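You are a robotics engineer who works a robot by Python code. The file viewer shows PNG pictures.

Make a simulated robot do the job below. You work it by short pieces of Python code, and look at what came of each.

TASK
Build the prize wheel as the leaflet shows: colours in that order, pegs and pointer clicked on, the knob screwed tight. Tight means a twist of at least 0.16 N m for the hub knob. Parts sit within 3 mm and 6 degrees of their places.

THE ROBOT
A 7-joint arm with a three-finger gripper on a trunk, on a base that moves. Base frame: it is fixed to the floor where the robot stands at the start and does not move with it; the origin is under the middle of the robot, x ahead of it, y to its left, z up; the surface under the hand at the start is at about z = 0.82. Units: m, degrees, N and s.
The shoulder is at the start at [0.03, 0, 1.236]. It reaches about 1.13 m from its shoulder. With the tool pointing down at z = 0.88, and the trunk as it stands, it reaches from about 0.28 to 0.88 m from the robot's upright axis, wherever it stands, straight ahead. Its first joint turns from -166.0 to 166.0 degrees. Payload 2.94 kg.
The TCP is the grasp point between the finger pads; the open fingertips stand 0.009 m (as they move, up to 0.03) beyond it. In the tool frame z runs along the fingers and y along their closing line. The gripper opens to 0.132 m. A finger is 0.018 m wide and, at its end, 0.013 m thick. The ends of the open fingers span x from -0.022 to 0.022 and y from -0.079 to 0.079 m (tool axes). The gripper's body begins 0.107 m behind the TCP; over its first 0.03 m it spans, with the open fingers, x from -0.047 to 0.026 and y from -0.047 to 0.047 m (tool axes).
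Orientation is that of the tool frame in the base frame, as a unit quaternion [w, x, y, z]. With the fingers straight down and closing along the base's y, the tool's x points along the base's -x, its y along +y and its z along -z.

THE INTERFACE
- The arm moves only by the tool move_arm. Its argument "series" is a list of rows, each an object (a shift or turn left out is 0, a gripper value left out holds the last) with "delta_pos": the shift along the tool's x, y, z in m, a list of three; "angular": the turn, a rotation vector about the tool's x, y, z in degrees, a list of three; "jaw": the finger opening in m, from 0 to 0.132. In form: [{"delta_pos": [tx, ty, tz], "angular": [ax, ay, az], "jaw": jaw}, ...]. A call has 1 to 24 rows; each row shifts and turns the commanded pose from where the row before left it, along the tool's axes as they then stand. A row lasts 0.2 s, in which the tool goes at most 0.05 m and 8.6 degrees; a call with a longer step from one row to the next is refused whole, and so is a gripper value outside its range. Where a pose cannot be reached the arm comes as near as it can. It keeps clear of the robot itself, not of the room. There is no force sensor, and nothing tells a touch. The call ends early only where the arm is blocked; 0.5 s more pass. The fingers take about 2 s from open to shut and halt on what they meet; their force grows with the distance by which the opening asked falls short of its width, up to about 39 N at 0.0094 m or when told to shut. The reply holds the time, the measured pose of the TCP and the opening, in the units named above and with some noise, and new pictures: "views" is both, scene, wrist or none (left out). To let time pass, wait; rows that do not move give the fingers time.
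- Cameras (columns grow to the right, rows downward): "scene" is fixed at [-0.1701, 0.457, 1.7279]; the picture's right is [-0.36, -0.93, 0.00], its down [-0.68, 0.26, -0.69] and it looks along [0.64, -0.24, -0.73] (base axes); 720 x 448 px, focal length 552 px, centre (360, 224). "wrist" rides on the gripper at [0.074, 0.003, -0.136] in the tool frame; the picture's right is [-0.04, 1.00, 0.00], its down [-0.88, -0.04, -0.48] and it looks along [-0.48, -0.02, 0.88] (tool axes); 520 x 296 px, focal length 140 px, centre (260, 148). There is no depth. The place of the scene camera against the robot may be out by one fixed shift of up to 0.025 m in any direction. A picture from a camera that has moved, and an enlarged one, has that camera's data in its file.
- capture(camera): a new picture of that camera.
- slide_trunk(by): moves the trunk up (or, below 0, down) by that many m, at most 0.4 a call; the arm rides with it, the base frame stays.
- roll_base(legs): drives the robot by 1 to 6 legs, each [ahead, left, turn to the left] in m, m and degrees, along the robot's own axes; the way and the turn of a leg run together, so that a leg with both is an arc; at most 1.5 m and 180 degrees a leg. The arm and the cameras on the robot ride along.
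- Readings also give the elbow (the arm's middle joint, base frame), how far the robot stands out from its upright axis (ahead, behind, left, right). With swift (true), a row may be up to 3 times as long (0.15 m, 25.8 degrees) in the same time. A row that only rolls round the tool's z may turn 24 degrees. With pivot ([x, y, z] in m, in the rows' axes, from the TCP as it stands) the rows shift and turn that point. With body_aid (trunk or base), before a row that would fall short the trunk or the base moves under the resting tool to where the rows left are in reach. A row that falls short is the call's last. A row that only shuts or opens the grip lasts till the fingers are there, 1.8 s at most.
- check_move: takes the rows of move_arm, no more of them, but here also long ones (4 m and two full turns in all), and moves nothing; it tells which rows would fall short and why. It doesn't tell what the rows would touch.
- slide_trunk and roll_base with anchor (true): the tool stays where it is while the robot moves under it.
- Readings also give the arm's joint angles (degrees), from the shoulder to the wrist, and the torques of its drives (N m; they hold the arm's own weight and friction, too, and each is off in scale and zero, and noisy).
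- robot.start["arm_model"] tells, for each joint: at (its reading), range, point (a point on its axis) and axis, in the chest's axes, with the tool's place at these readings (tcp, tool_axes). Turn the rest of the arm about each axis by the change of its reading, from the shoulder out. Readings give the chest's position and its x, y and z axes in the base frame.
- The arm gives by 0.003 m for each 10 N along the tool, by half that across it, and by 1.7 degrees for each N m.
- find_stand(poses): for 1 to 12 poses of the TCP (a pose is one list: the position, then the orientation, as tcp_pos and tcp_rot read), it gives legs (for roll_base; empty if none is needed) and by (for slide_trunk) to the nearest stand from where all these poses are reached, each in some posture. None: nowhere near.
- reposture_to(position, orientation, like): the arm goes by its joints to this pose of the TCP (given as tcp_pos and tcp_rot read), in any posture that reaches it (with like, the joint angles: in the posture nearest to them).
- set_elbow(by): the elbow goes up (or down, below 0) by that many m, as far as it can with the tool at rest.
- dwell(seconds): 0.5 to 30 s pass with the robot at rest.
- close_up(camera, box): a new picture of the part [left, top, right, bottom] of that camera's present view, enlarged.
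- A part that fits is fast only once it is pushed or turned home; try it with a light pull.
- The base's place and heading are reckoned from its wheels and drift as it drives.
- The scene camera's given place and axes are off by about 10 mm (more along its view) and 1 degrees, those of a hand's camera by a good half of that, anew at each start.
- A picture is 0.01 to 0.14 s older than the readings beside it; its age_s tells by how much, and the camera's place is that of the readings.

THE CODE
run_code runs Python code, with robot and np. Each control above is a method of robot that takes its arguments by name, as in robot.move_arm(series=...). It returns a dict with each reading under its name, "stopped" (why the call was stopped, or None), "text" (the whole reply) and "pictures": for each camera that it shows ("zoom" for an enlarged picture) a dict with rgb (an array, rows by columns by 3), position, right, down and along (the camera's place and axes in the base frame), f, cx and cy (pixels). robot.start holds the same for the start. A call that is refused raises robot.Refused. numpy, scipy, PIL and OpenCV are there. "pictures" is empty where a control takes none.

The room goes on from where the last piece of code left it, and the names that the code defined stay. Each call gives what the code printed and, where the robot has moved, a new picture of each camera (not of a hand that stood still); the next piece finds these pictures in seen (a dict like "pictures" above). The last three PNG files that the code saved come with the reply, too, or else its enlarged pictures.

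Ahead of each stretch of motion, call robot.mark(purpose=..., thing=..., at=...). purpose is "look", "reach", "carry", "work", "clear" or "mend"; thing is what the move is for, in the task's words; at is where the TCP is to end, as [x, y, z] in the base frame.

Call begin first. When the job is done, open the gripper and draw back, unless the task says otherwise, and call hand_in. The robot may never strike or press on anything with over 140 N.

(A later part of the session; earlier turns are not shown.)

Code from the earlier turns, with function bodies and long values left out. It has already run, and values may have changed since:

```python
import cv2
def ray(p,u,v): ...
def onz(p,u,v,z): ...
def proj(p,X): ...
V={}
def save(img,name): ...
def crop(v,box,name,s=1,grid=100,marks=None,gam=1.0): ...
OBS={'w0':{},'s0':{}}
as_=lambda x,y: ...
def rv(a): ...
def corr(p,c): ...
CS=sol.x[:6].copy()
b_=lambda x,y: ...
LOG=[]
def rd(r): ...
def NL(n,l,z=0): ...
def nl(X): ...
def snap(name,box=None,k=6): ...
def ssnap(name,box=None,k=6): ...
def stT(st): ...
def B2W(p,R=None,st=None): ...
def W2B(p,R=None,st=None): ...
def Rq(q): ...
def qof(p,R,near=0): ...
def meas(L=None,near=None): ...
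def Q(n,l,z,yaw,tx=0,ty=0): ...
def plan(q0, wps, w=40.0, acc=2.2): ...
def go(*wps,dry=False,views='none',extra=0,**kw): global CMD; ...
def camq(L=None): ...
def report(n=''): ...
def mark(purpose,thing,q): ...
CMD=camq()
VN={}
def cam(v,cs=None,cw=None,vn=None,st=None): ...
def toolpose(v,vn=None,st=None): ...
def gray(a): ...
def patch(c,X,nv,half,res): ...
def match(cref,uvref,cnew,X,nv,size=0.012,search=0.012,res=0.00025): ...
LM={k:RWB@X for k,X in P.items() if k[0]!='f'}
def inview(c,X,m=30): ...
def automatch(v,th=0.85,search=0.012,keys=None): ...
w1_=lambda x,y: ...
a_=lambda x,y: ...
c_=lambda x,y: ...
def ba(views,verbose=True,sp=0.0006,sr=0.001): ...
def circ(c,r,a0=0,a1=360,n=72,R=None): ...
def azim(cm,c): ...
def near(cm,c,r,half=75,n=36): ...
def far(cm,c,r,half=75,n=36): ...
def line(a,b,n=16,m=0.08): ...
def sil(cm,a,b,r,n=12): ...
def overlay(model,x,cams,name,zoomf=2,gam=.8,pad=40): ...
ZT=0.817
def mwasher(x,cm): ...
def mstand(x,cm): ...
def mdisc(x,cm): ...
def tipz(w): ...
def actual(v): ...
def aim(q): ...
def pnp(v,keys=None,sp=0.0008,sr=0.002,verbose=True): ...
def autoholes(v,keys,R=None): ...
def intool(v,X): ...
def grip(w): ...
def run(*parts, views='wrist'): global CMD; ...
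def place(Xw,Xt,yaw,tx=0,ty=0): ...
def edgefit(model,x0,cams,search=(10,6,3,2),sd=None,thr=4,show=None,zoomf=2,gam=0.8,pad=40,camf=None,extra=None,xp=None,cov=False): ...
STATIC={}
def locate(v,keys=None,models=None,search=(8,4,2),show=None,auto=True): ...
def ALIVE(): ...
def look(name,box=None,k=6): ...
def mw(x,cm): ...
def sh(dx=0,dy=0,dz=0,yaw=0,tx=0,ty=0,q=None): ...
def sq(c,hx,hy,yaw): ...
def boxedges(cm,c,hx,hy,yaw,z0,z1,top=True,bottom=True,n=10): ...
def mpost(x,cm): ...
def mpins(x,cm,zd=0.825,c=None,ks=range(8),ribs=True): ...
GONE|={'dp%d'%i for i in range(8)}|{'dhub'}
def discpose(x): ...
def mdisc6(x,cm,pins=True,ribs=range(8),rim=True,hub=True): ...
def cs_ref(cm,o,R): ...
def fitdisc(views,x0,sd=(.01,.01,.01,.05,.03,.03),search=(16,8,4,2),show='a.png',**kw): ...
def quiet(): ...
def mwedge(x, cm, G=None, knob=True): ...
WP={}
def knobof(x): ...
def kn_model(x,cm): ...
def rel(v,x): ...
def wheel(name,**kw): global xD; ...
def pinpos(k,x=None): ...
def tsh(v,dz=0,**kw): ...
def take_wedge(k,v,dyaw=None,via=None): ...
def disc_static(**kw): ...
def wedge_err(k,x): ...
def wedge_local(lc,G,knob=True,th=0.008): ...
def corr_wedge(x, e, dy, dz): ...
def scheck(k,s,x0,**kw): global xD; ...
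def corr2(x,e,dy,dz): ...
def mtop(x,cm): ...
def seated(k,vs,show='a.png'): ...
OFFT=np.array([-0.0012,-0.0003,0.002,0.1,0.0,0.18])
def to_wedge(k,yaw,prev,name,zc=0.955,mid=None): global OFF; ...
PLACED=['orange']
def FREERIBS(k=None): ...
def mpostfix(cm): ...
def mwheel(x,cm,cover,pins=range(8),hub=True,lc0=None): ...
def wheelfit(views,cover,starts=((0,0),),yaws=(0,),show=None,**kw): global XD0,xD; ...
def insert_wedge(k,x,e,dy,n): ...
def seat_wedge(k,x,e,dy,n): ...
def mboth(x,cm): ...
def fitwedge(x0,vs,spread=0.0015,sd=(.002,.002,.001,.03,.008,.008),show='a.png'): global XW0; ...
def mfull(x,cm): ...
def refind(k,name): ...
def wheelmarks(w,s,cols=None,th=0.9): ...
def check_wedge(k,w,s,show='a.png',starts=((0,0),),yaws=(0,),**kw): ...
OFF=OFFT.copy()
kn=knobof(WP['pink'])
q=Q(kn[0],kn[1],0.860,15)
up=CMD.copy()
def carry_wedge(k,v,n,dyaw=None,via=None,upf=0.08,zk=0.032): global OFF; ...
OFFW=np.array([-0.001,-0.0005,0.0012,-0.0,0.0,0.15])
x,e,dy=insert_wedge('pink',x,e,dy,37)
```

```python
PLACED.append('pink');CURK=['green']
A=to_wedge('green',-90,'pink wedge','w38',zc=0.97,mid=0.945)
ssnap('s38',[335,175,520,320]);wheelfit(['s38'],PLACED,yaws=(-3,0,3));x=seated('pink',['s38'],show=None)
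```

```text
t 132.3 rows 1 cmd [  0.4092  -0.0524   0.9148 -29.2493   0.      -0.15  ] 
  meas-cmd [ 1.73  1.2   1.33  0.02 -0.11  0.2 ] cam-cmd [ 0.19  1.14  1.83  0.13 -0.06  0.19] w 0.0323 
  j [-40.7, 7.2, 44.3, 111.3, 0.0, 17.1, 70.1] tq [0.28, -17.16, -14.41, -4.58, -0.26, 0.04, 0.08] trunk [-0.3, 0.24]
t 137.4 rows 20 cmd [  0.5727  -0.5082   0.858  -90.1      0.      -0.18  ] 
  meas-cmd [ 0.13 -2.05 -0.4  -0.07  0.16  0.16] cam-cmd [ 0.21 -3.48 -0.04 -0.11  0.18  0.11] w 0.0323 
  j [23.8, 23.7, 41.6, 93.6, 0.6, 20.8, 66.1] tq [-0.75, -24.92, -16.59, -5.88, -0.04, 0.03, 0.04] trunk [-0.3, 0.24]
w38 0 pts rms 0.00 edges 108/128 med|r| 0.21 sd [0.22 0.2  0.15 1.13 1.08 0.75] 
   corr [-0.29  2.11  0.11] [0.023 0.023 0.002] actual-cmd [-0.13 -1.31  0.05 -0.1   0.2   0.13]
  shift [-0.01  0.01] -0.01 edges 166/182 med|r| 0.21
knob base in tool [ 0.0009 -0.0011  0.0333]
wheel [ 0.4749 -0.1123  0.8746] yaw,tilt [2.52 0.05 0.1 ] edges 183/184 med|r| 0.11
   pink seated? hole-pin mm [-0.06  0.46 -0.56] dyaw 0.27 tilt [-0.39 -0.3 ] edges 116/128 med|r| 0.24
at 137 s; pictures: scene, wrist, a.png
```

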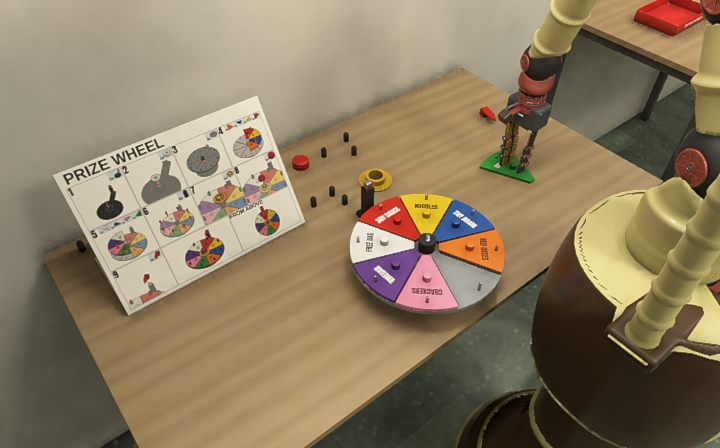

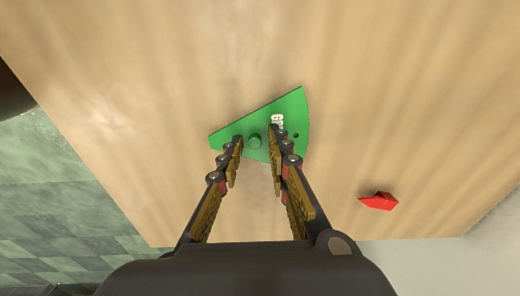

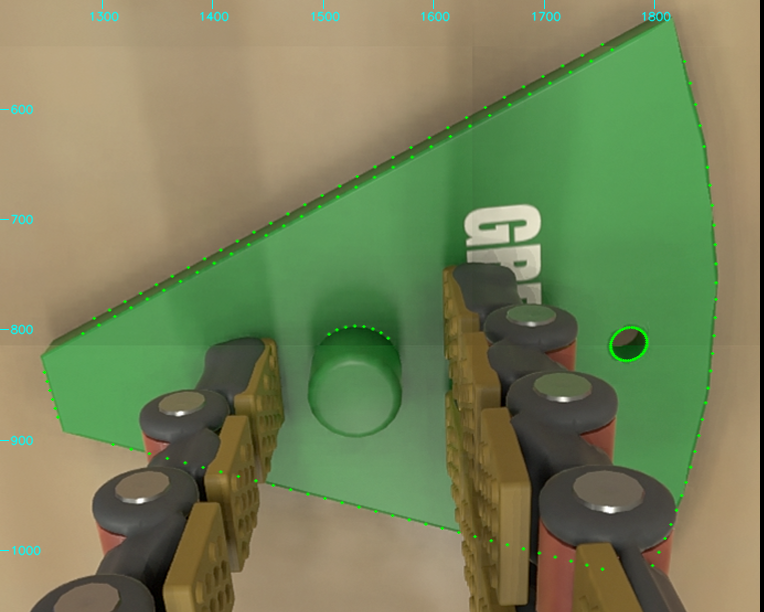

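```python
g,up,q=take_wedge('green','w38',dyaw=180)
run([dict(q=g,jaw=0.025)],0.008,[dict(q=sh(0,0,25,q=g),v=0.12)])
OFF=np.array([-0.0005,-0.0003,0.0005,-0.0,0.0,0.15])
mark('carry','green wedge',q)
m=CMD+(q-CMD)*0.3;m[2]=0.985;t=aim(q+[0,0,0.034,0,0,0])
go(dict(q=m,b=0.06),dict(q=t),w=42.5,acc=3.5,dry=True)
go(dict(q=m,b=0.06),dict(q=t),w=42.5,acc=3.5)
run([dict(q=aim(q),v=0.07)])
STATIC.pop('w_green');GONE.add('green')
look('w39',[60,0,470,240]);ssnap('s39',[335,170,520,320])
x,e,dy=check_wedge('green','w39','s39')
```

```text
t 139.3 rows 5 cmd [  0.5711  -0.5073   0.8817 -90.1      0.      -0.18  ] 
  meas-cmd [-1.31 -0.63  0.13 -0.16 -0.07  0.27] cam-cmd [-0.31 -1.59  0.63 -0.17  0.07  0.13] w 0.0167 
  j [23.6, 21.0, 40.8, 95.3, 0.1, 22.8, 66.7] tq [-0.24, -24.09, -17.78, -6.12, -0.05, 0.08, 0.02] trunk [-0.3, 0.24]
23 rows: every row is in reach
t 145.1 rows 23 cmd [ 0.3878 -0.1158  0.9745 89.8084  0.     -0.15  ] 
  meas-cmd [-0.   -1.3  -1.3  -0.14 -0.14  0.34] cam-cmd [-2.18 -0.13 -0.23 -0.07 -0.09  0.5 ] w 0.0167 
  j [-34.8, -5.2, 42.3, 122.0, 0.2, 20.9, -54.9] tq [0.28, -13.98, -14.87, -6.16, -0.12, 0.11, 0.09] trunk [-0.3, 0.24]
t 146.1 rows 4 cmd [ 0.3878 -0.1158  0.9405 89.8084  0.     -0.15  ] 
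  meas-cmd [-0.27 -0.49  1.   -0.14 -0.04  0.4 ] cam-cmd [-1.29 -0.26  0.89 -0.   -0.23  0.51] w 0.0167 
  j [-34.8, -1.6, 45.2, 120.0, 0.3, 16.5, -55.0] tq [-0.96, -15.73, -14.78, -5.25, -0.06, 0.08, 0.1] trunk [-0.3, 0.24]
wheel [ 0.4749 -0.1123  0.8747] yaw,tilt [2.52 0.05 0.1 ] edges 154/170 med|r| 0.11
w39 12 pts rms 0.32 edges 60/128 med|r| 1.17 sd [0.09 0.15 0.09 0.5  0.42 0.3 ] 
   corr [ 1.16 -1.24  0.12] [ 0.029  0.007 -0.119] actual-cmd [ 0.01 -1.43  1.04 -0.12 -0.2   0.52]
   hole-pin mm [ 0.25 -1.68 26.49] dyaw 0.42 tilt [-0.54  0.3 ] edges 320/394 med|r| 0.42 knob in tool [-0.   0.4 32.2]
at 146 s; pictures: scene, wrist, a.png
```

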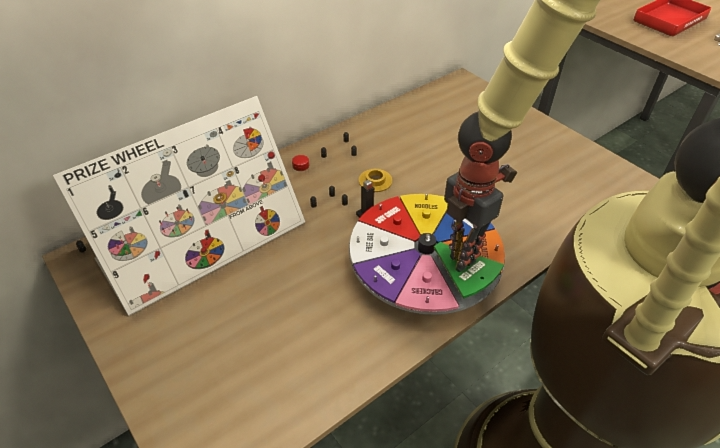

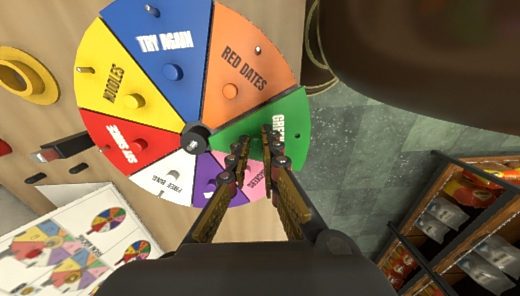

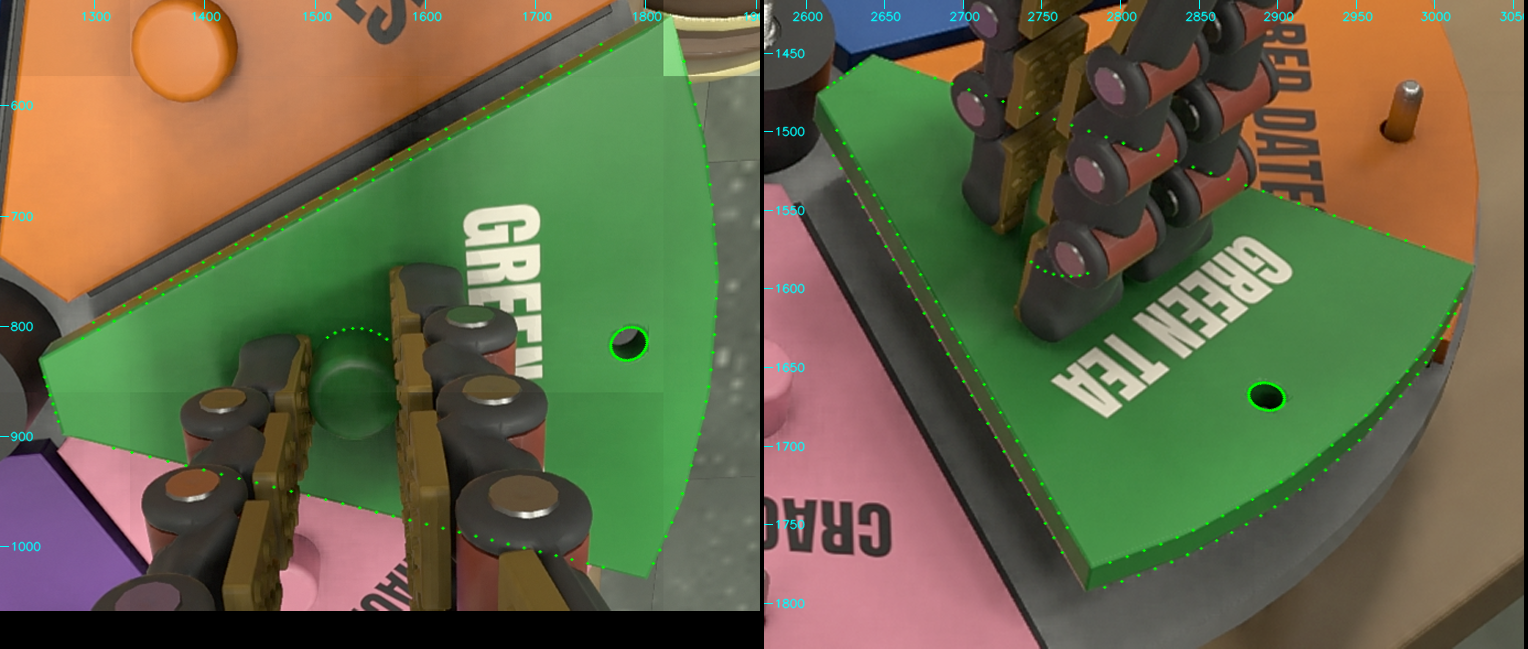

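```python
x,e,dy=insert_wedge('green',x,e,dy,40)
```

```text
t 146.9 rows 1 cmd [ 0.3877 -0.115   0.9375 89.388   0.     -0.15  ] 
  meas-cmd [-0.39  0.42 -0.61 -0.22  0.16  0.12] cam-cmd [-1.45 -0.83 -0.15 -0.12  0.2   0.19] w 0.0167 
  j [-34.8, -1.3, 45.7, 119.9, 0.7, 15.4, -54.8] tq [0.22, -15.53, -14.73, -4.16, 0.03, -0.02, 0.04] trunk [-0.3, 0.24]
wheel [ 0.4749 -0.1123  0.8746] yaw,tilt [2.52 0.06 0.11] edges 155/170 med|r| 0.11
w40c 13 pts rms 0.32 edges 59/128 med|r| 1.20 sd [0.09 0.11 0.09 0.44 0.41 0.23] 
   corr [ 1.87 -0.08  0.24] [-0.033  0.041 -0.034] actual-cmd [ 0.37 -0.99  0.05 -0.15  0.17  0.23]
   hole-pin mm [ 0.59  0.37 22.09] dyaw -0.06 tilt [-0.21 -0.03] edges 324/394 med|r| 0.41 knob in tool [-0.1  0.5 32.6]
t 147.7 rows 2 cmd [ 0.3872 -0.1152  0.9309 89.4465  0.     -0.15  ] 
  meas-cmd [-0.2   0.43 -1.82 -0.28  0.16  0.12] cam-cmd [-1.43  0.74  0.18 -0.25  0.16  0.17] w 0.0167 
  j [-34.9, -0.6, 46.4, 119.5, 0.7, 14.4, -54.7] tq [0.12, -16.17, -15.03, -4.05, 0.06, 0.18, -0.05] trunk [-0.3, 0.24]
wheel [ 0.4749 -0.1123  0.8746] yaw,tilt [2.52 0.05 0.1 ] edges 154/170 med|r| 0.11
w40a 13 pts rms 0.35 edges 50/128 med|r| 1.24 sd [0.08 0.11 0.08 0.42 0.4  0.23] 
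   corr [ 1.38 -1.81 -0.88] [0.004 0.026 0.028] actual-cmd [-0.15 -1.05 -0.69 -0.22  0.16  0.2 ]
   hole-pin mm [-0.32  0.06 14.9 ] dyaw -0.04 tilt [-0.23  0.  ] edges 325/394 med|r| 0.36 knob in tool [-0.1  0.4 32.5]
t 149.1 rows 4 cmd [ 0.3874 -0.1152  0.9156 89.4816  0.     -0.15  ] 
  meas-cmd [ 0.67  1.35 -0.91 -0.31  0.16  0.12] cam-cmd [-1.09 -0.05  0.03 -0.14  0.19  0.21] w 0.0167 
  j [-34.9, 1.3, 47.6, 118.2, 0.8, 12.6, -54.9] tq [0.38, -15.71, -14.9, -4.56, -0.07, -0.05, 0.02] trunk [-0.3, 0.24]
wheel [ 0.4749 -0.1123  0.8746] yaw,tilt [2.43 0.04 0.11] edges 172/184 med|r| 0.12
   green seated? hole-pin mm [0.67 0.66 0.34] dyaw 0.06 tilt [-0.34 -0.08] edges 103/128 med|r| 0.18
at 149 s; pictures: scene, wrist, a.png, b.png
```

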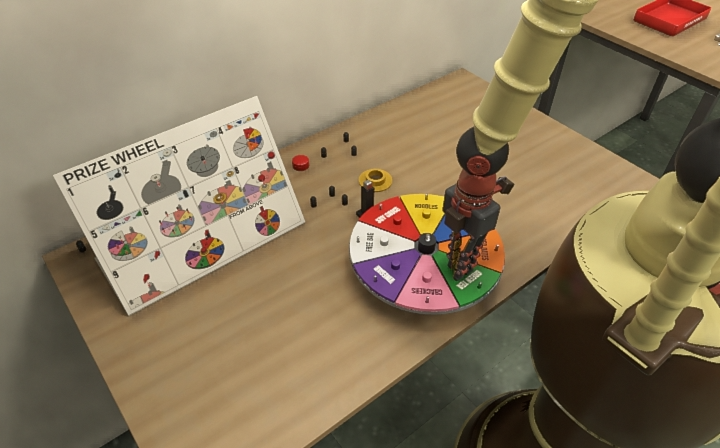

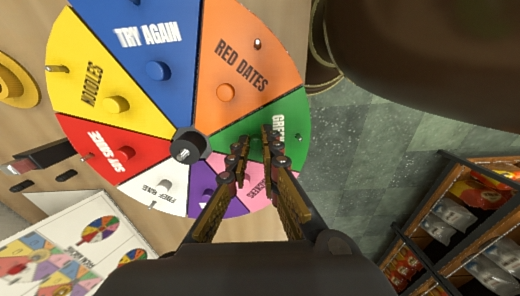

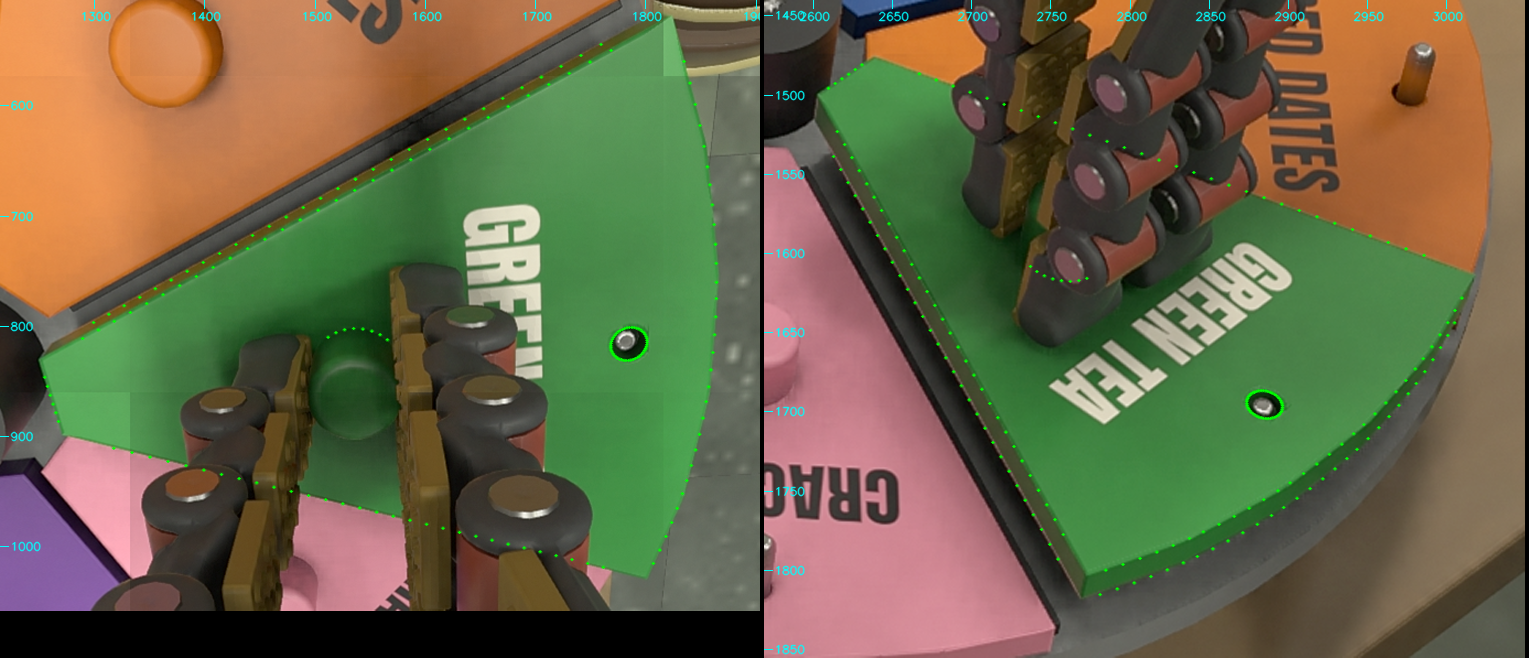

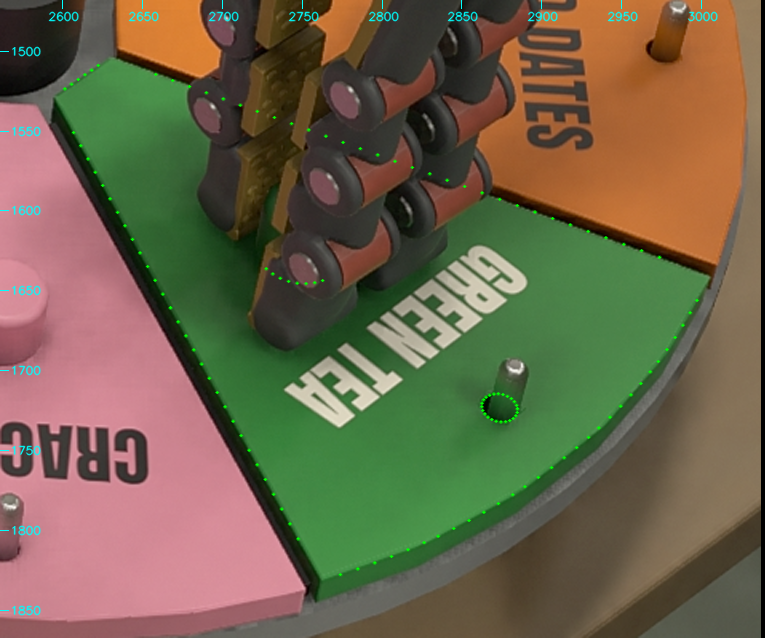

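```python
PLACED.append('green')
def mpeg(x,cm):
    c=lambda z:np.array([x[0],x[1],z])
    return [near(cm,c(ZT),x[2],70,14)]+sil(cm,c(ZT+0.001),c(ZT+0.02),x[2],10)+[far(cm,c(x[3]),x[4],60,10)]
PG={}
c0=cam('s0')
for k,xy in dict(A=(150,541),B=(222,499),C=(272,533),D=(190,347),E=(308,341),F=(277,288)).items(): PG[k]=onz(c0,*as_(*xy),ZT)
PG['G']=onz(cam('w2'),2312,1055,ZT);PG['H']=onz(c0,*b_(173,547),ZT)
print(PG)
x,i=edgefit(mpeg,[*PG['E'][:2],0.0075,ZT+0.030,0.004],['s0','w35','w29'],search=(10,6,3,2),show='a.png',zoomf=5,pad=15,gam=0.5);print(x,i)
for k,vs in dict(A=['s0','w2','w3'],B=['s0','w2','w35'],C=['s0','w2'],D=['s0','w35'],E=['s0','w35'],F=['s0','w35','w2'],G=['w2','w35'],H=['s0']).items():
    y,i=edgefit(mpeg,[*PG[k][:2],*x[2:]],vs,search=(14,8,4,2),sd=[.01,.01,1e-6,1e-6,1e-6]);PG[k]=np.array([*y[:2],ZT]);print(k,y[:2],i)
crop('w35',[2600,780,2900,1050],'b.png',3,gam=0.5,grid=50)
```

```text
{'A': array([ 0.7759, -0.0334,  0.817 ]), 'B': array([ 0.7796, -0.0904,  0.817 ]), 'C': array([ 0.7359, -0.0965,  0.817 ]), 'D': array([ 0.915 , -0.1624,  0.817 ]), 'E': array([ 0.8715, -0.229 ,  0.817 ]), 'F': array([ 0.9313, -0.248 ,  0.817 ]), 'G': array([ 0.8883, -0.0093,  0.817 ]), 'H': array([0.9729, 0.447 , 0.817 ])}
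[ 0.8699 -0.2282  0.0074  0.8425  0.0052] edges 130/132 med|r| 0.16
A [ 0.775  -0.0336] edges 88/132 med|r| 0.09
B [ 0.7784 -0.0904] edges 132/132 med|r| 0.15
C [ 0.7354 -0.0962] edges 88/88 med|r| 0.08
D [ 0.9129 -0.1618] edges 88/88 med|r| 0.22
E [ 0.87   -0.2281] edges 86/88 med|r| 0.18
F [ 0.9297 -0.2476] edges 130/132 med|r| 0.22
G [ 0.8875 -0.0129] edges 88/88 med|r| 0.29
H [0.9698 0.4471] edges 44/44 med|r| 0.09
at 149 s; pictures: a.png, b.png
```

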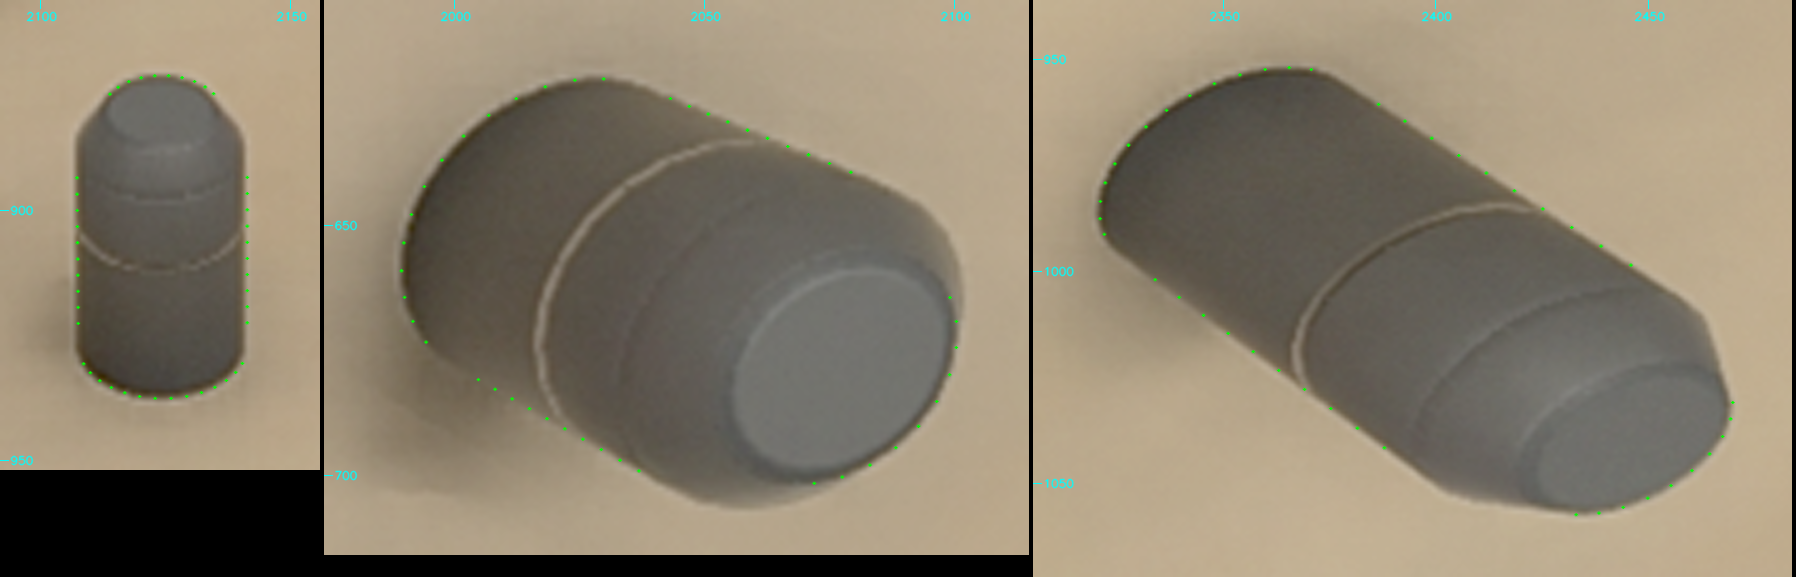

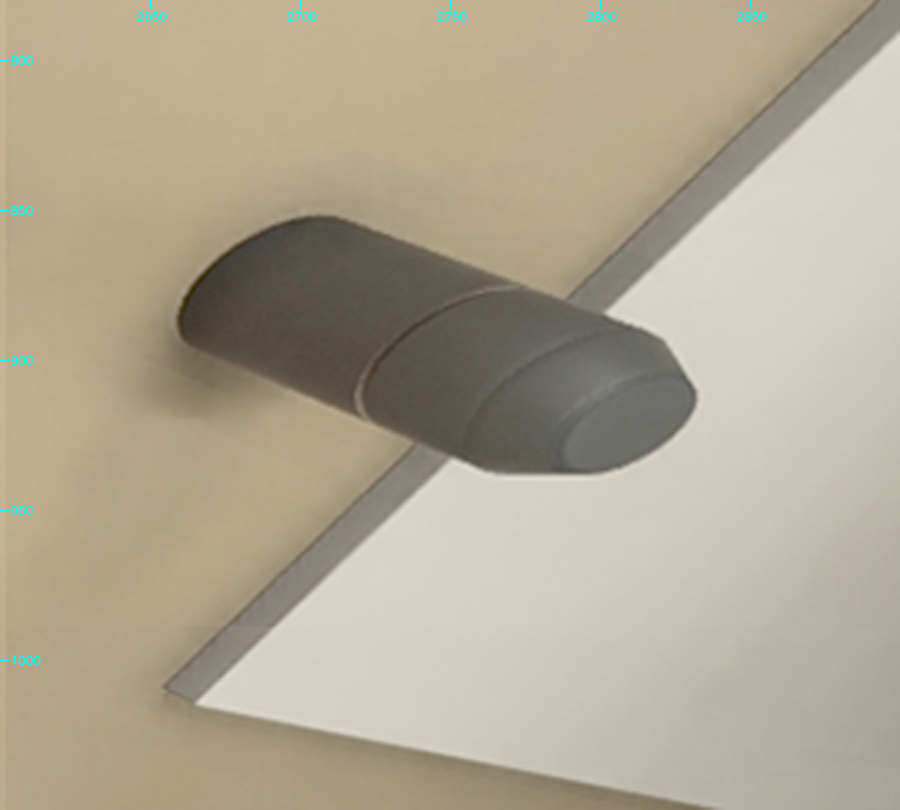

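```python
c0=cam('s0')
LP=np.array([LM[k] for k in LM if k[0]=='L' and k in OBS['w0'] or k=='leafBL']);cL=LP.mean(0);nL=np.linalg.svd(LP-cL)[2][2];nL*=-np.sign(nL[0]);print('leaflet normal',nL)
def onL(c,u): o,d=ray(c,*u);return o+d*((cL-o)@nL)/(d@nL)
LC={k:onL(c0,b_(*u)) for k,u in dict(BL=(325,765),BR=(908,458),TR=(749,41),TL=(76,303)).items()};print(LC)
print('foot corner',onz(cam('w35'),2600+166/3,780+687/3,ZT),onz(cam('w35'),2600+195/3,780+704/3,ZT+.004),'left',onz(c0,*b_(213,576),ZT+.004))
# wall line on the floor and table back edge
print('back edge',onz(cam('w35'),0.5/.45,344/.45,ZT),onz(cam('w35'),1400/.45,582/.45,ZT))
cS=corr(V['s0'],CS)
print('wall foot',[onz(cam('s0'),*u,0.0) for u in [(1260*2+403/.8*2,340/.8*2),(1260*2+520/.8*2,268/.8*2)]])
# draw a hand model on scene pictures
def boxpts(x0,x1,y0,y1,z0,z1):
    c=np.array([[x,y,z] for x in(x0,x1) for y in(y0,y1) for z in(z0,z1)]);return [line(c[i],c[j],12,0) for i in range(8) for j in range(i) if (c[i]!=c[j]).sum()==1]
def hand(w=0.033):
    H=boxpts(-0.026,0.026,-0.05,0.05,-0.107,-0.175)+boxpts(-0.047,-0.026,-0.03,0.03,-0.107,-0.175)+boxpts(0.06,0.098,-0.016,0.02,-0.125,-0.165)
    H+=[circ([0,0,z],r,n=24) for z,r in((-0.18,0.033),(-0.2,0.033),(-0.23,0.04),(-0.27,0.042))]
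    return H
def drawhand(w,s,name,box,sc=1):
    o,R=toolpose(w);crop(s,box,name,sc,marks=proj(cam(s),np.concatenate(hand())@R.T+o))
drawhand('w35','s35','a.png',[2000,0,2600,780],1.4)
drawhand('w32','s32','b.png',[2010,1050,3120,1400],1)
V['s33f']=V['s33'];
ssnap('s41',[400,60,560,280]);look('w41',[200,100,286,149]);drawhand('w41','s41','c.png',[2500,400,3300,1680],0.9)
```

```text
leaflet normal [-0.8656 -0.0017  0.5008]
{'BL': array([0.7364, 0.4351, 0.8227]), 'BR': array([0.737 , 0.0164, 0.8223]), 'TR': array([0.8871, 0.0163, 1.0818]), 'TL': array([0.8864, 0.435 , 1.0819])}
foot corner [0.9292 0.0161 0.817 ] [0.9288 0.0138 0.821 ] left [0.9269 0.4352 0.821 ]
back edge [ 1.0091 -0.7326  0.817 ] [1.0076 0.3036 0.817 ]
wall foot [array([ 1.036 , -1.8712,  0.    ]), array([ 1.0363, -2.312 ,  0.    ])]
at 149 s; pictures: a.png, b.png, c.png
```

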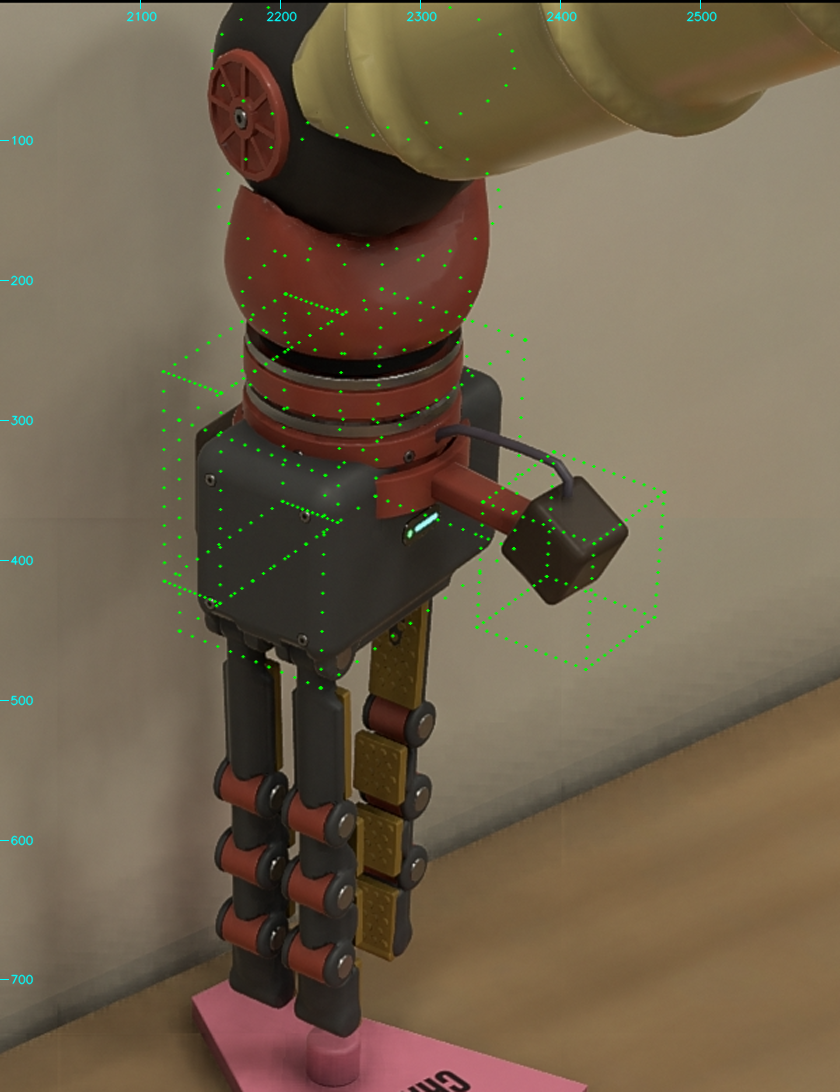

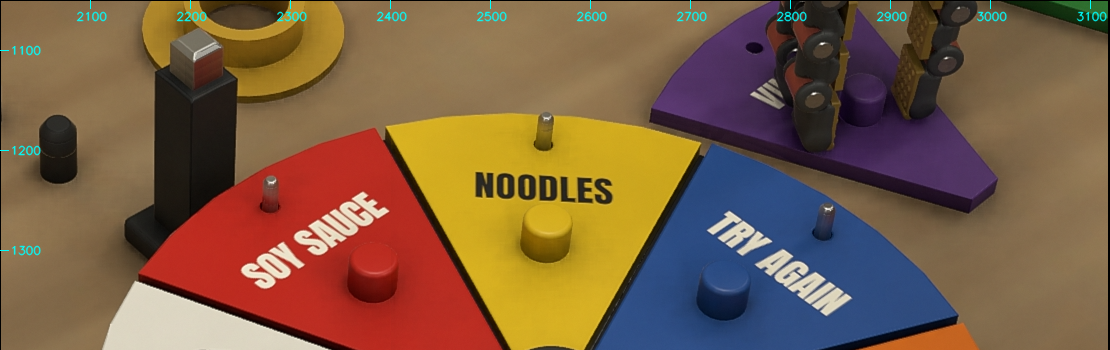

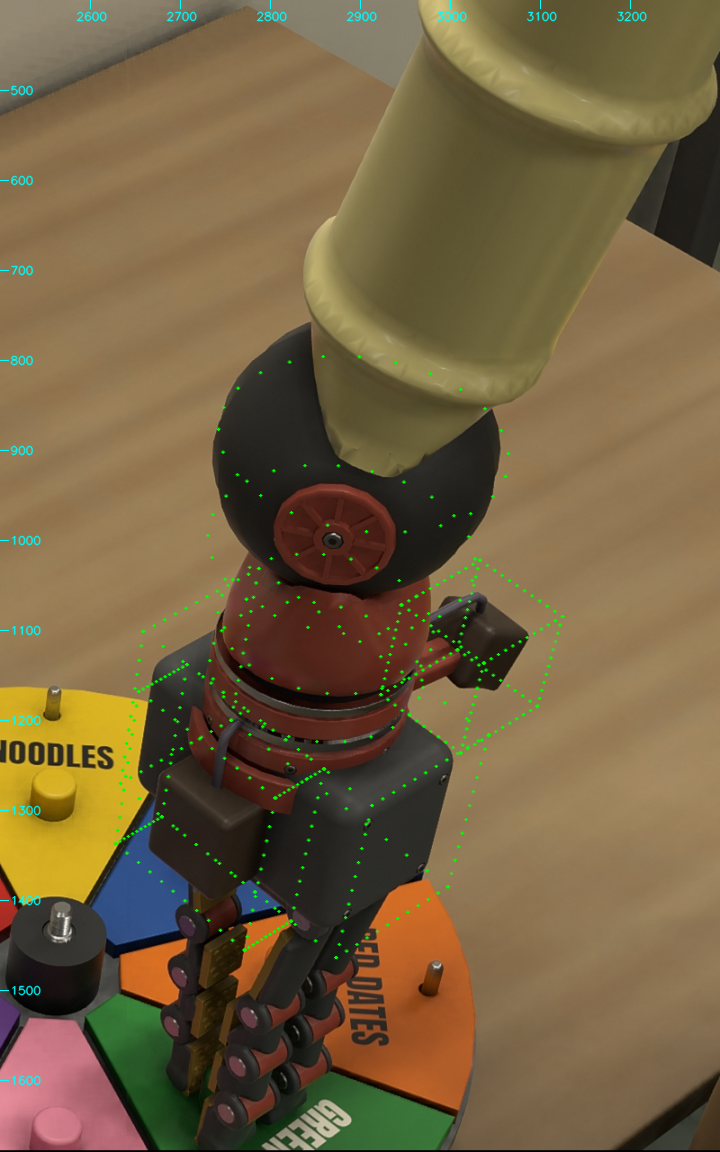

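```python
def orthoW(cm,z,nr,lr,ppm,gam=0.7):
    n=np.arange(nr[1],nr[0],-1/ppm);l=np.arange(lr[1],lr[0],-1/ppm)
    X=np.stack([n[:,None]+0*l,l[None,:]+0*n[:,None],np.full((len(n),len(l)),z)],-1)
    uv=proj(cm,X).astype(np.float32)-0.5;uv[(X-cm['position'])@cm['along']<0.01]=-5
    im=cv2.remap(cm['rgb'],uv[...,0],uv[...,1],cv2.INTER_LINEAR);im=(255*(im/255.)**gam).astype(np.uint8)
    for a in np.arange(np.ceil(nr[0]*5)/5,nr[1],0.2):
        y=int((nr[1]-a)*ppm);cv2.line(im,(0,y),(im.shape[1],y),(0,255,255),1);cv2.putText(im,'%.1f'%a,(2,y-2),0,.4,(0,255,255))
    for a in np.arange(np.ceil(lr[0]*5)/5,lr[1],0.2):
        x=int((lr[1]-a)*ppm);cv2.line(im,(x,0),(x,im.shape[0]),(0,255,255),1);cv2.putText(im,'%.1f'%a,(x+2,12),0,.4,(0,255,255))
    return im
look('w41');VN['w41']=VN['w40a']*0
a=[orthoW(cam(v),0,(-0.8,1.2),(0.0,2.4),330) for v in('w8','w41','w33','s0')]
save(np.vstack([np.hstack(a[:2]),np.hstack(a[2:])]),'a.png')
crop('w8',[2100,200,3120,1776],'b.png',0.7,gam=0.6);crop('w41',[1500,0,3120,1776],'c.png',0.6,gam=0.7)
```

```text
at 149 s; pictures: a.png, b.png, c.png
```

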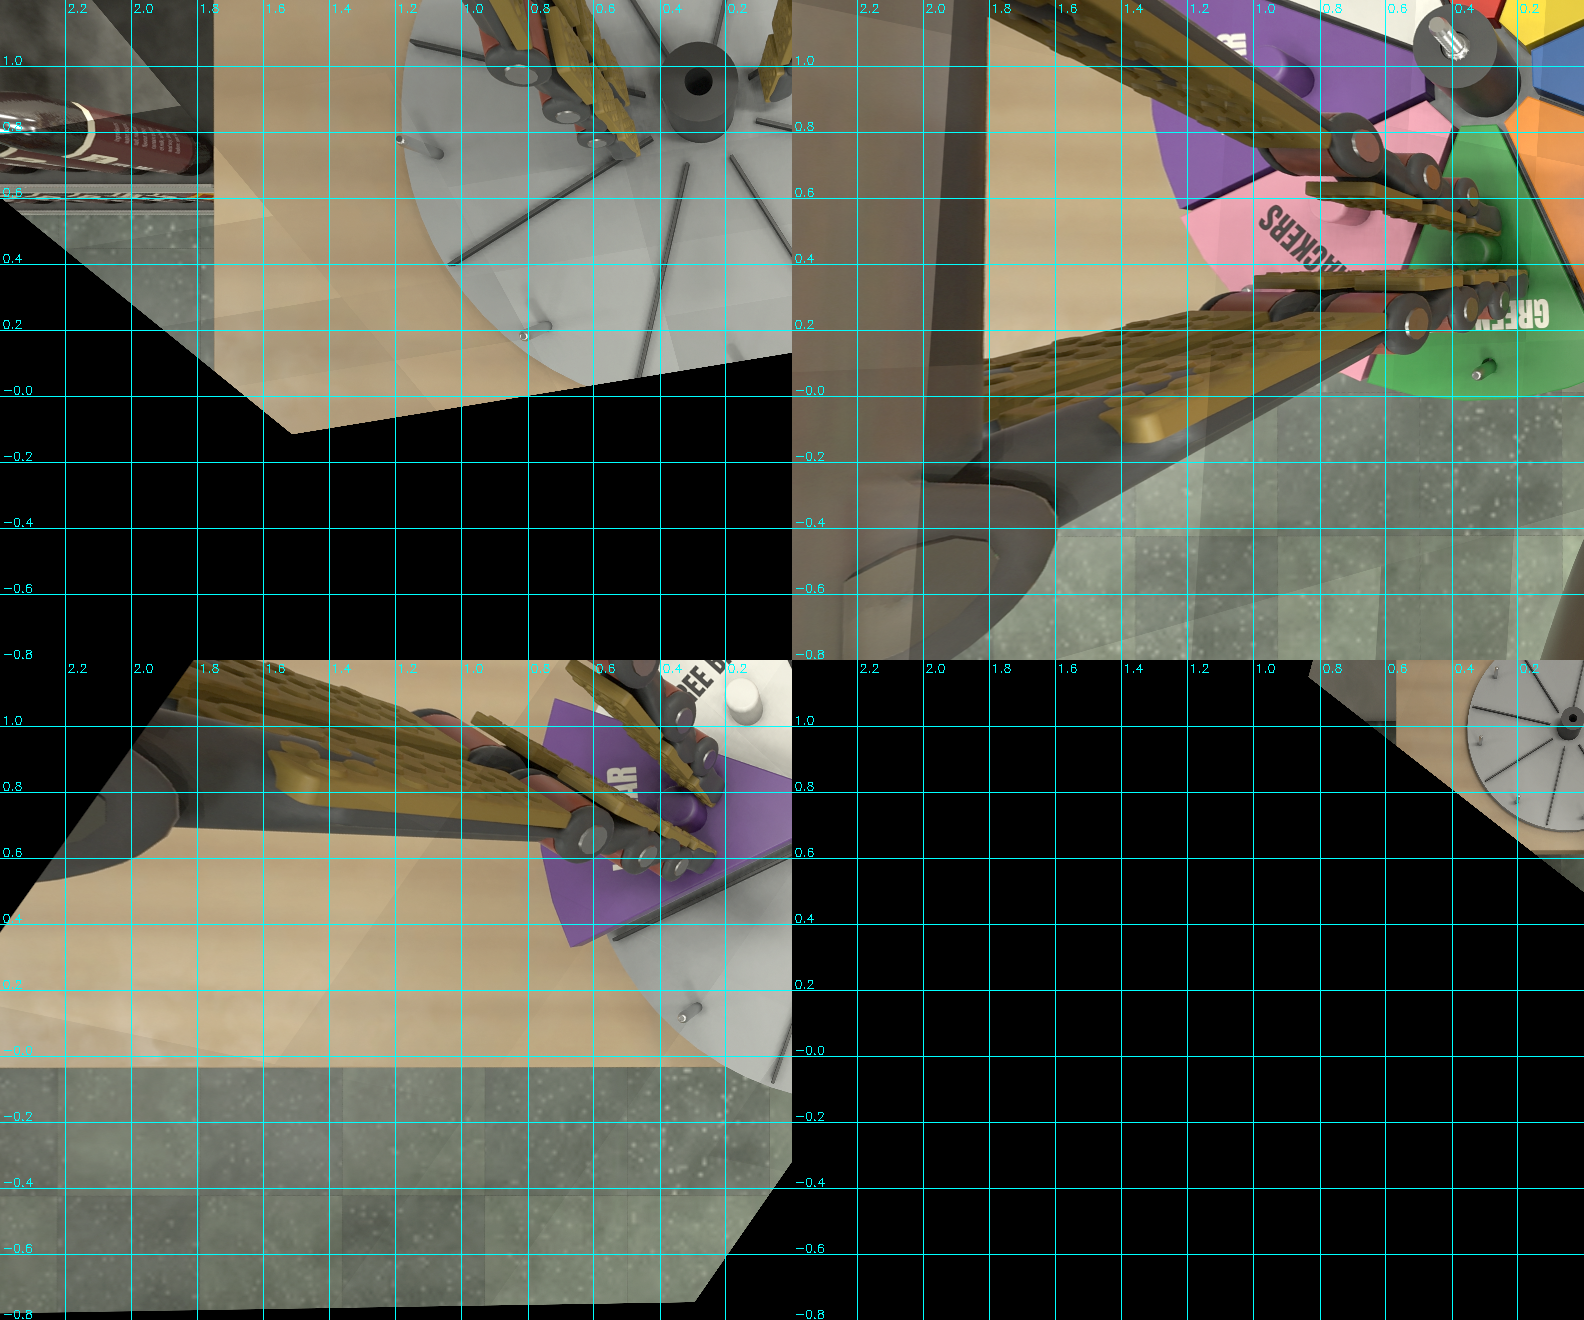

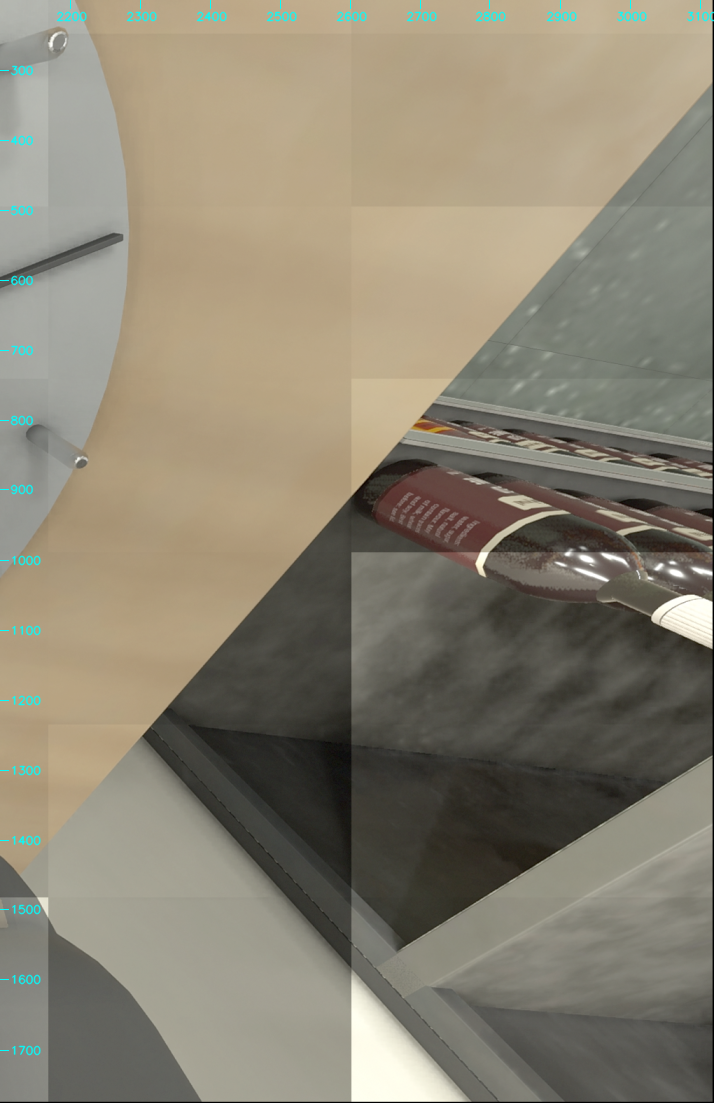

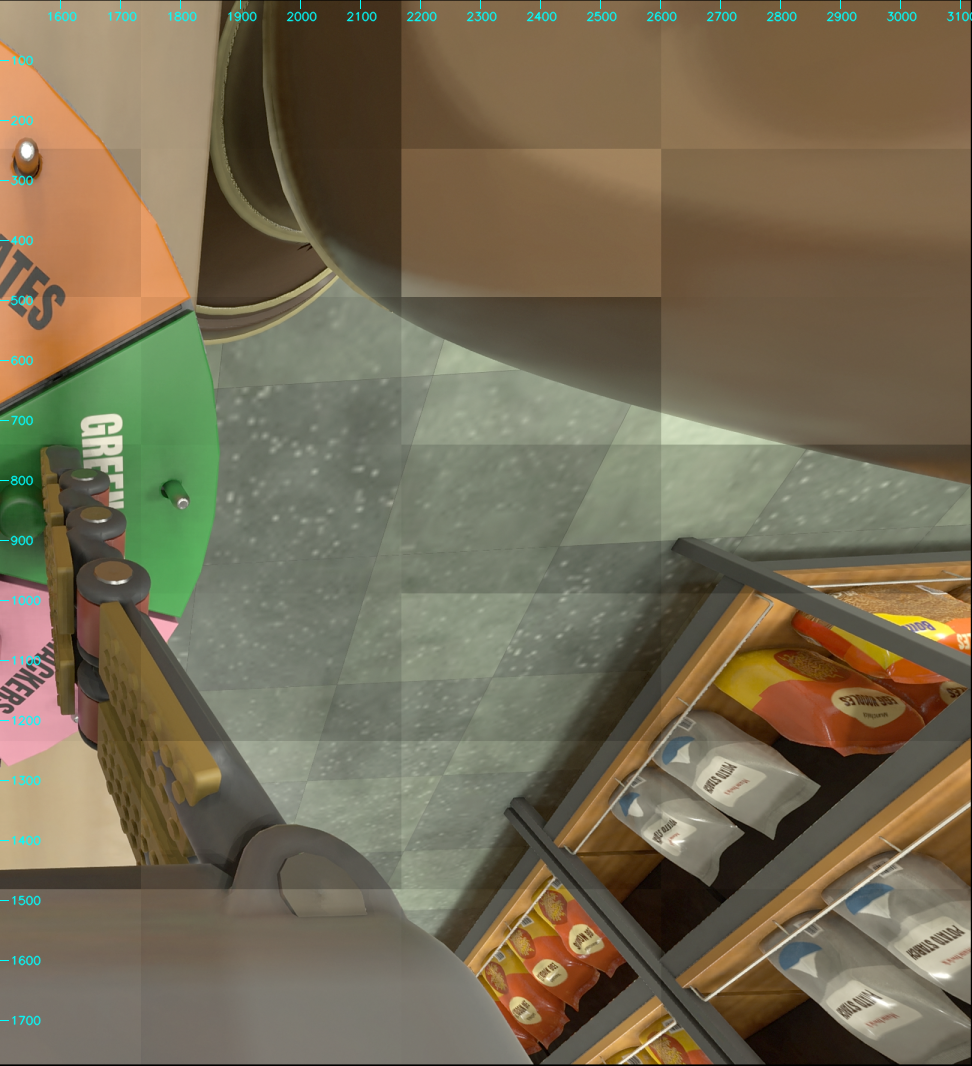

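```python
def mcollar(x,cm):
    c=lambda z:np.array([x[0],x[1],z])
    return [circ(c(x[2]),x[3],n=48),circ(c(x[2]),x[4],n=48),far(cm,c(x[5]),x[6],75,24),near(cm,c(ZT),x[6],75,24),near(cm,c(x[5]),x[6],60,16),near(cm,c(x[5]),x[4],70,16),far(cm,c(ZT),x[3],35,8)]
cc=onz(cam('s0'),*as_(392,421),0.835)
xc,i=edgefit(mcollar,[cc[0],cc[1],0.835,0.019,0.025,0.821,0.042],['s0','w2','w3'],search=(16,10,6,3,2),show='a.png',zoomf=2);print('collar',xc,i)
def mknob(x,cm):
    c=lambda z:np.array([x[0],x[1],z])
    return [near(cm,c(ZT),x[2],80,24),far(cm,c(x[3]),x[4],70,24)]+sil(cm,c(ZT+.001),c(x[3]-.004),x[2],6)
kk=onz(cam('s0'),*as_(100,387),ZT)
xk,i=edgefit(mknob,[kk[0],kk[1],0.022,0.836,0.021],['s0','w2','w35'],search=(16,10,6,3,2),show='b.png',zoomf=3);print('knob',xk,i)
o,d=ray(cam('w8'),2305,1250);print('shelf rear upright',o+d*(1.02-o[0])/d[0])
```

```text
collar [ 0.7538 -0.206   0.8361  0.0185  0.0249  0.8209  0.0419] edges 510/552 med|r| 0.13
knob [ 0.9169 -0.0923  0.0219  0.8372  0.0202] edges 164/180 med|r| 0.33
shelf rear upright [1.02   1.1089 0.4286]
at 149 s; pictures: none, as the robot has not moved
```

```python
PR,PZT,PRT=0.0074,0.0255,0.0052
def peg_local(lc,held=False):
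    out=[near(lc,[0,0,0],PR,50 if held else 70,14),far(lc,[0,0,PZT],PRT,60,12),near(lc,[0,0,0.0141],PR,45 if held else 60,10)]
    if not held: out+=sil(lc,[0,0,0.001],[0,0,0.02],PR,10)
    return out
def mpeg5(x,cm,held=False):
    R=rv([x[3],x[4],0]);o=np.array(x[:3]);lc=dict(position=R.T@(cm['position']-o))
    pl=peg_local(lc,held)
    return [p_@R.T+o for i,p_ in enumerate(pl) if i!=2]
for k in PG:
    STATIC['g_'+k]=lambda cm,X=PG[k]:mpeg5([*X,0,0],cm)
STATIC['collar']=lambda cm:mcollar(xc,cm)
STATIC['knob']=lambda cm:mknob(xk,cm)[:1]
STATIC.pop('disc',None);STATIC.pop('stand',None)
def tablemodels(): return [m for m in STATIC if m[:2]=='g_' or m in('collar','knob')]
def find_peg(k,name):
    A=locate(name,models=tablemodels(),auto=True,search=(12,6,3,2))
    x,i=edgefit(mpeg5,[*PG[k],0,0],[name],search=(8,4,2),sd=[.003,.003,1e-5,1e-5,1e-5],show='a.png',zoomf=4,pad=60,gam=.6)
    print('  peg shift',((x[:2]-PG[k][:2])*1e3).round(2),i,'in tool mm',(intool(name,x[:3])*1e3).round(2));return intool(name,x[:3])
OFF=np.array([-0.0005,-0.0008,0.0008,0.05,0.0,0.18])
mark('clear','green wedge',sh(0,0,55))
run(0.031)
q=Q(*PG['C'][:2],0.855,5)
mark('reach','peg',q)
up=CMD.copy();up[2]=0.985
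run([dict(q=up,v=0.14,b=0.03),dict(q=aim(q+[0,0,0.125,0,0,0]),b=0.02),dict(q=aim(q),v=0.1)])
look('w42',[60,0,470,240]);pt=find_peg('C','w42')
ssnap('s42',[335,175,520,320]);wheelfit(['s42'],PLACED,yaws=(-3,0,3));x=seated('green',['s42'],show=None)
```

```text
t 149.8 rows 1 cmd [ 0.3874 -0.1152  0.9156 89.4816  0.     -0.15  ] 
  meas-cmd [ 0.71  0.81 -0.51 -0.31  0.07  0.06] cam-cmd [-0.81  2.14  0.98 -0.12  0.15  0.25] w 0.0304 
  j [-34.8, 1.3, 47.5, 118.2, 0.6, 12.8, -54.8] tq [-0.59, -15.08, -14.45, -4.84, -0.11, 0.03, 0.02] trunk [-0.3, 0.24]
t 154.5 rows 21 cmd [ 0.7359 -0.0954  0.8542  4.95    0.     -0.18  ] 
  meas-cmd [-0.86 -1.1  -1.7   0.01 -0.23  0.2 ] cam-cmd [ 0.65 -1.08 -0.56  0.2  -0.12  0.14] w 0.0308 
  j [-18.7, 41.6, 30.9, 71.1, -0.2, 36.2, 14.1] tq [0.47, -32.33, -19.73, -8.52, 0.05, 0.07, -0.03] trunk [-0.3, 0.24]
w42 1 pts rms 0.19 edges 447/576 med|r| 0.16 sd [0.06 0.08 0.06 0.27 0.32 0.2 ] 
   corr [-1.31  0.17  0.43] [-0.031  0.118 -0.151] actual-cmd [-0.93 -1.18 -0.28  0.05 -0.15  0.26]
  peg shift [-0.05  0.01] edges 45/46 med|r| 0.17 in tool mm [-0.48  0.44 36.91]
wheel [ 0.4749 -0.1123  0.8746] yaw,tilt [2.42 0.04 0.08] edges 183/184 med|r| 0.12
   green seated? hole-pin mm [0.65 0.66 0.03] dyaw -0.18 tilt [-0.54 -0.12] edges 123/128 med|r| 0.20
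at 155 s; pictures: scene, wrist, a.png
```

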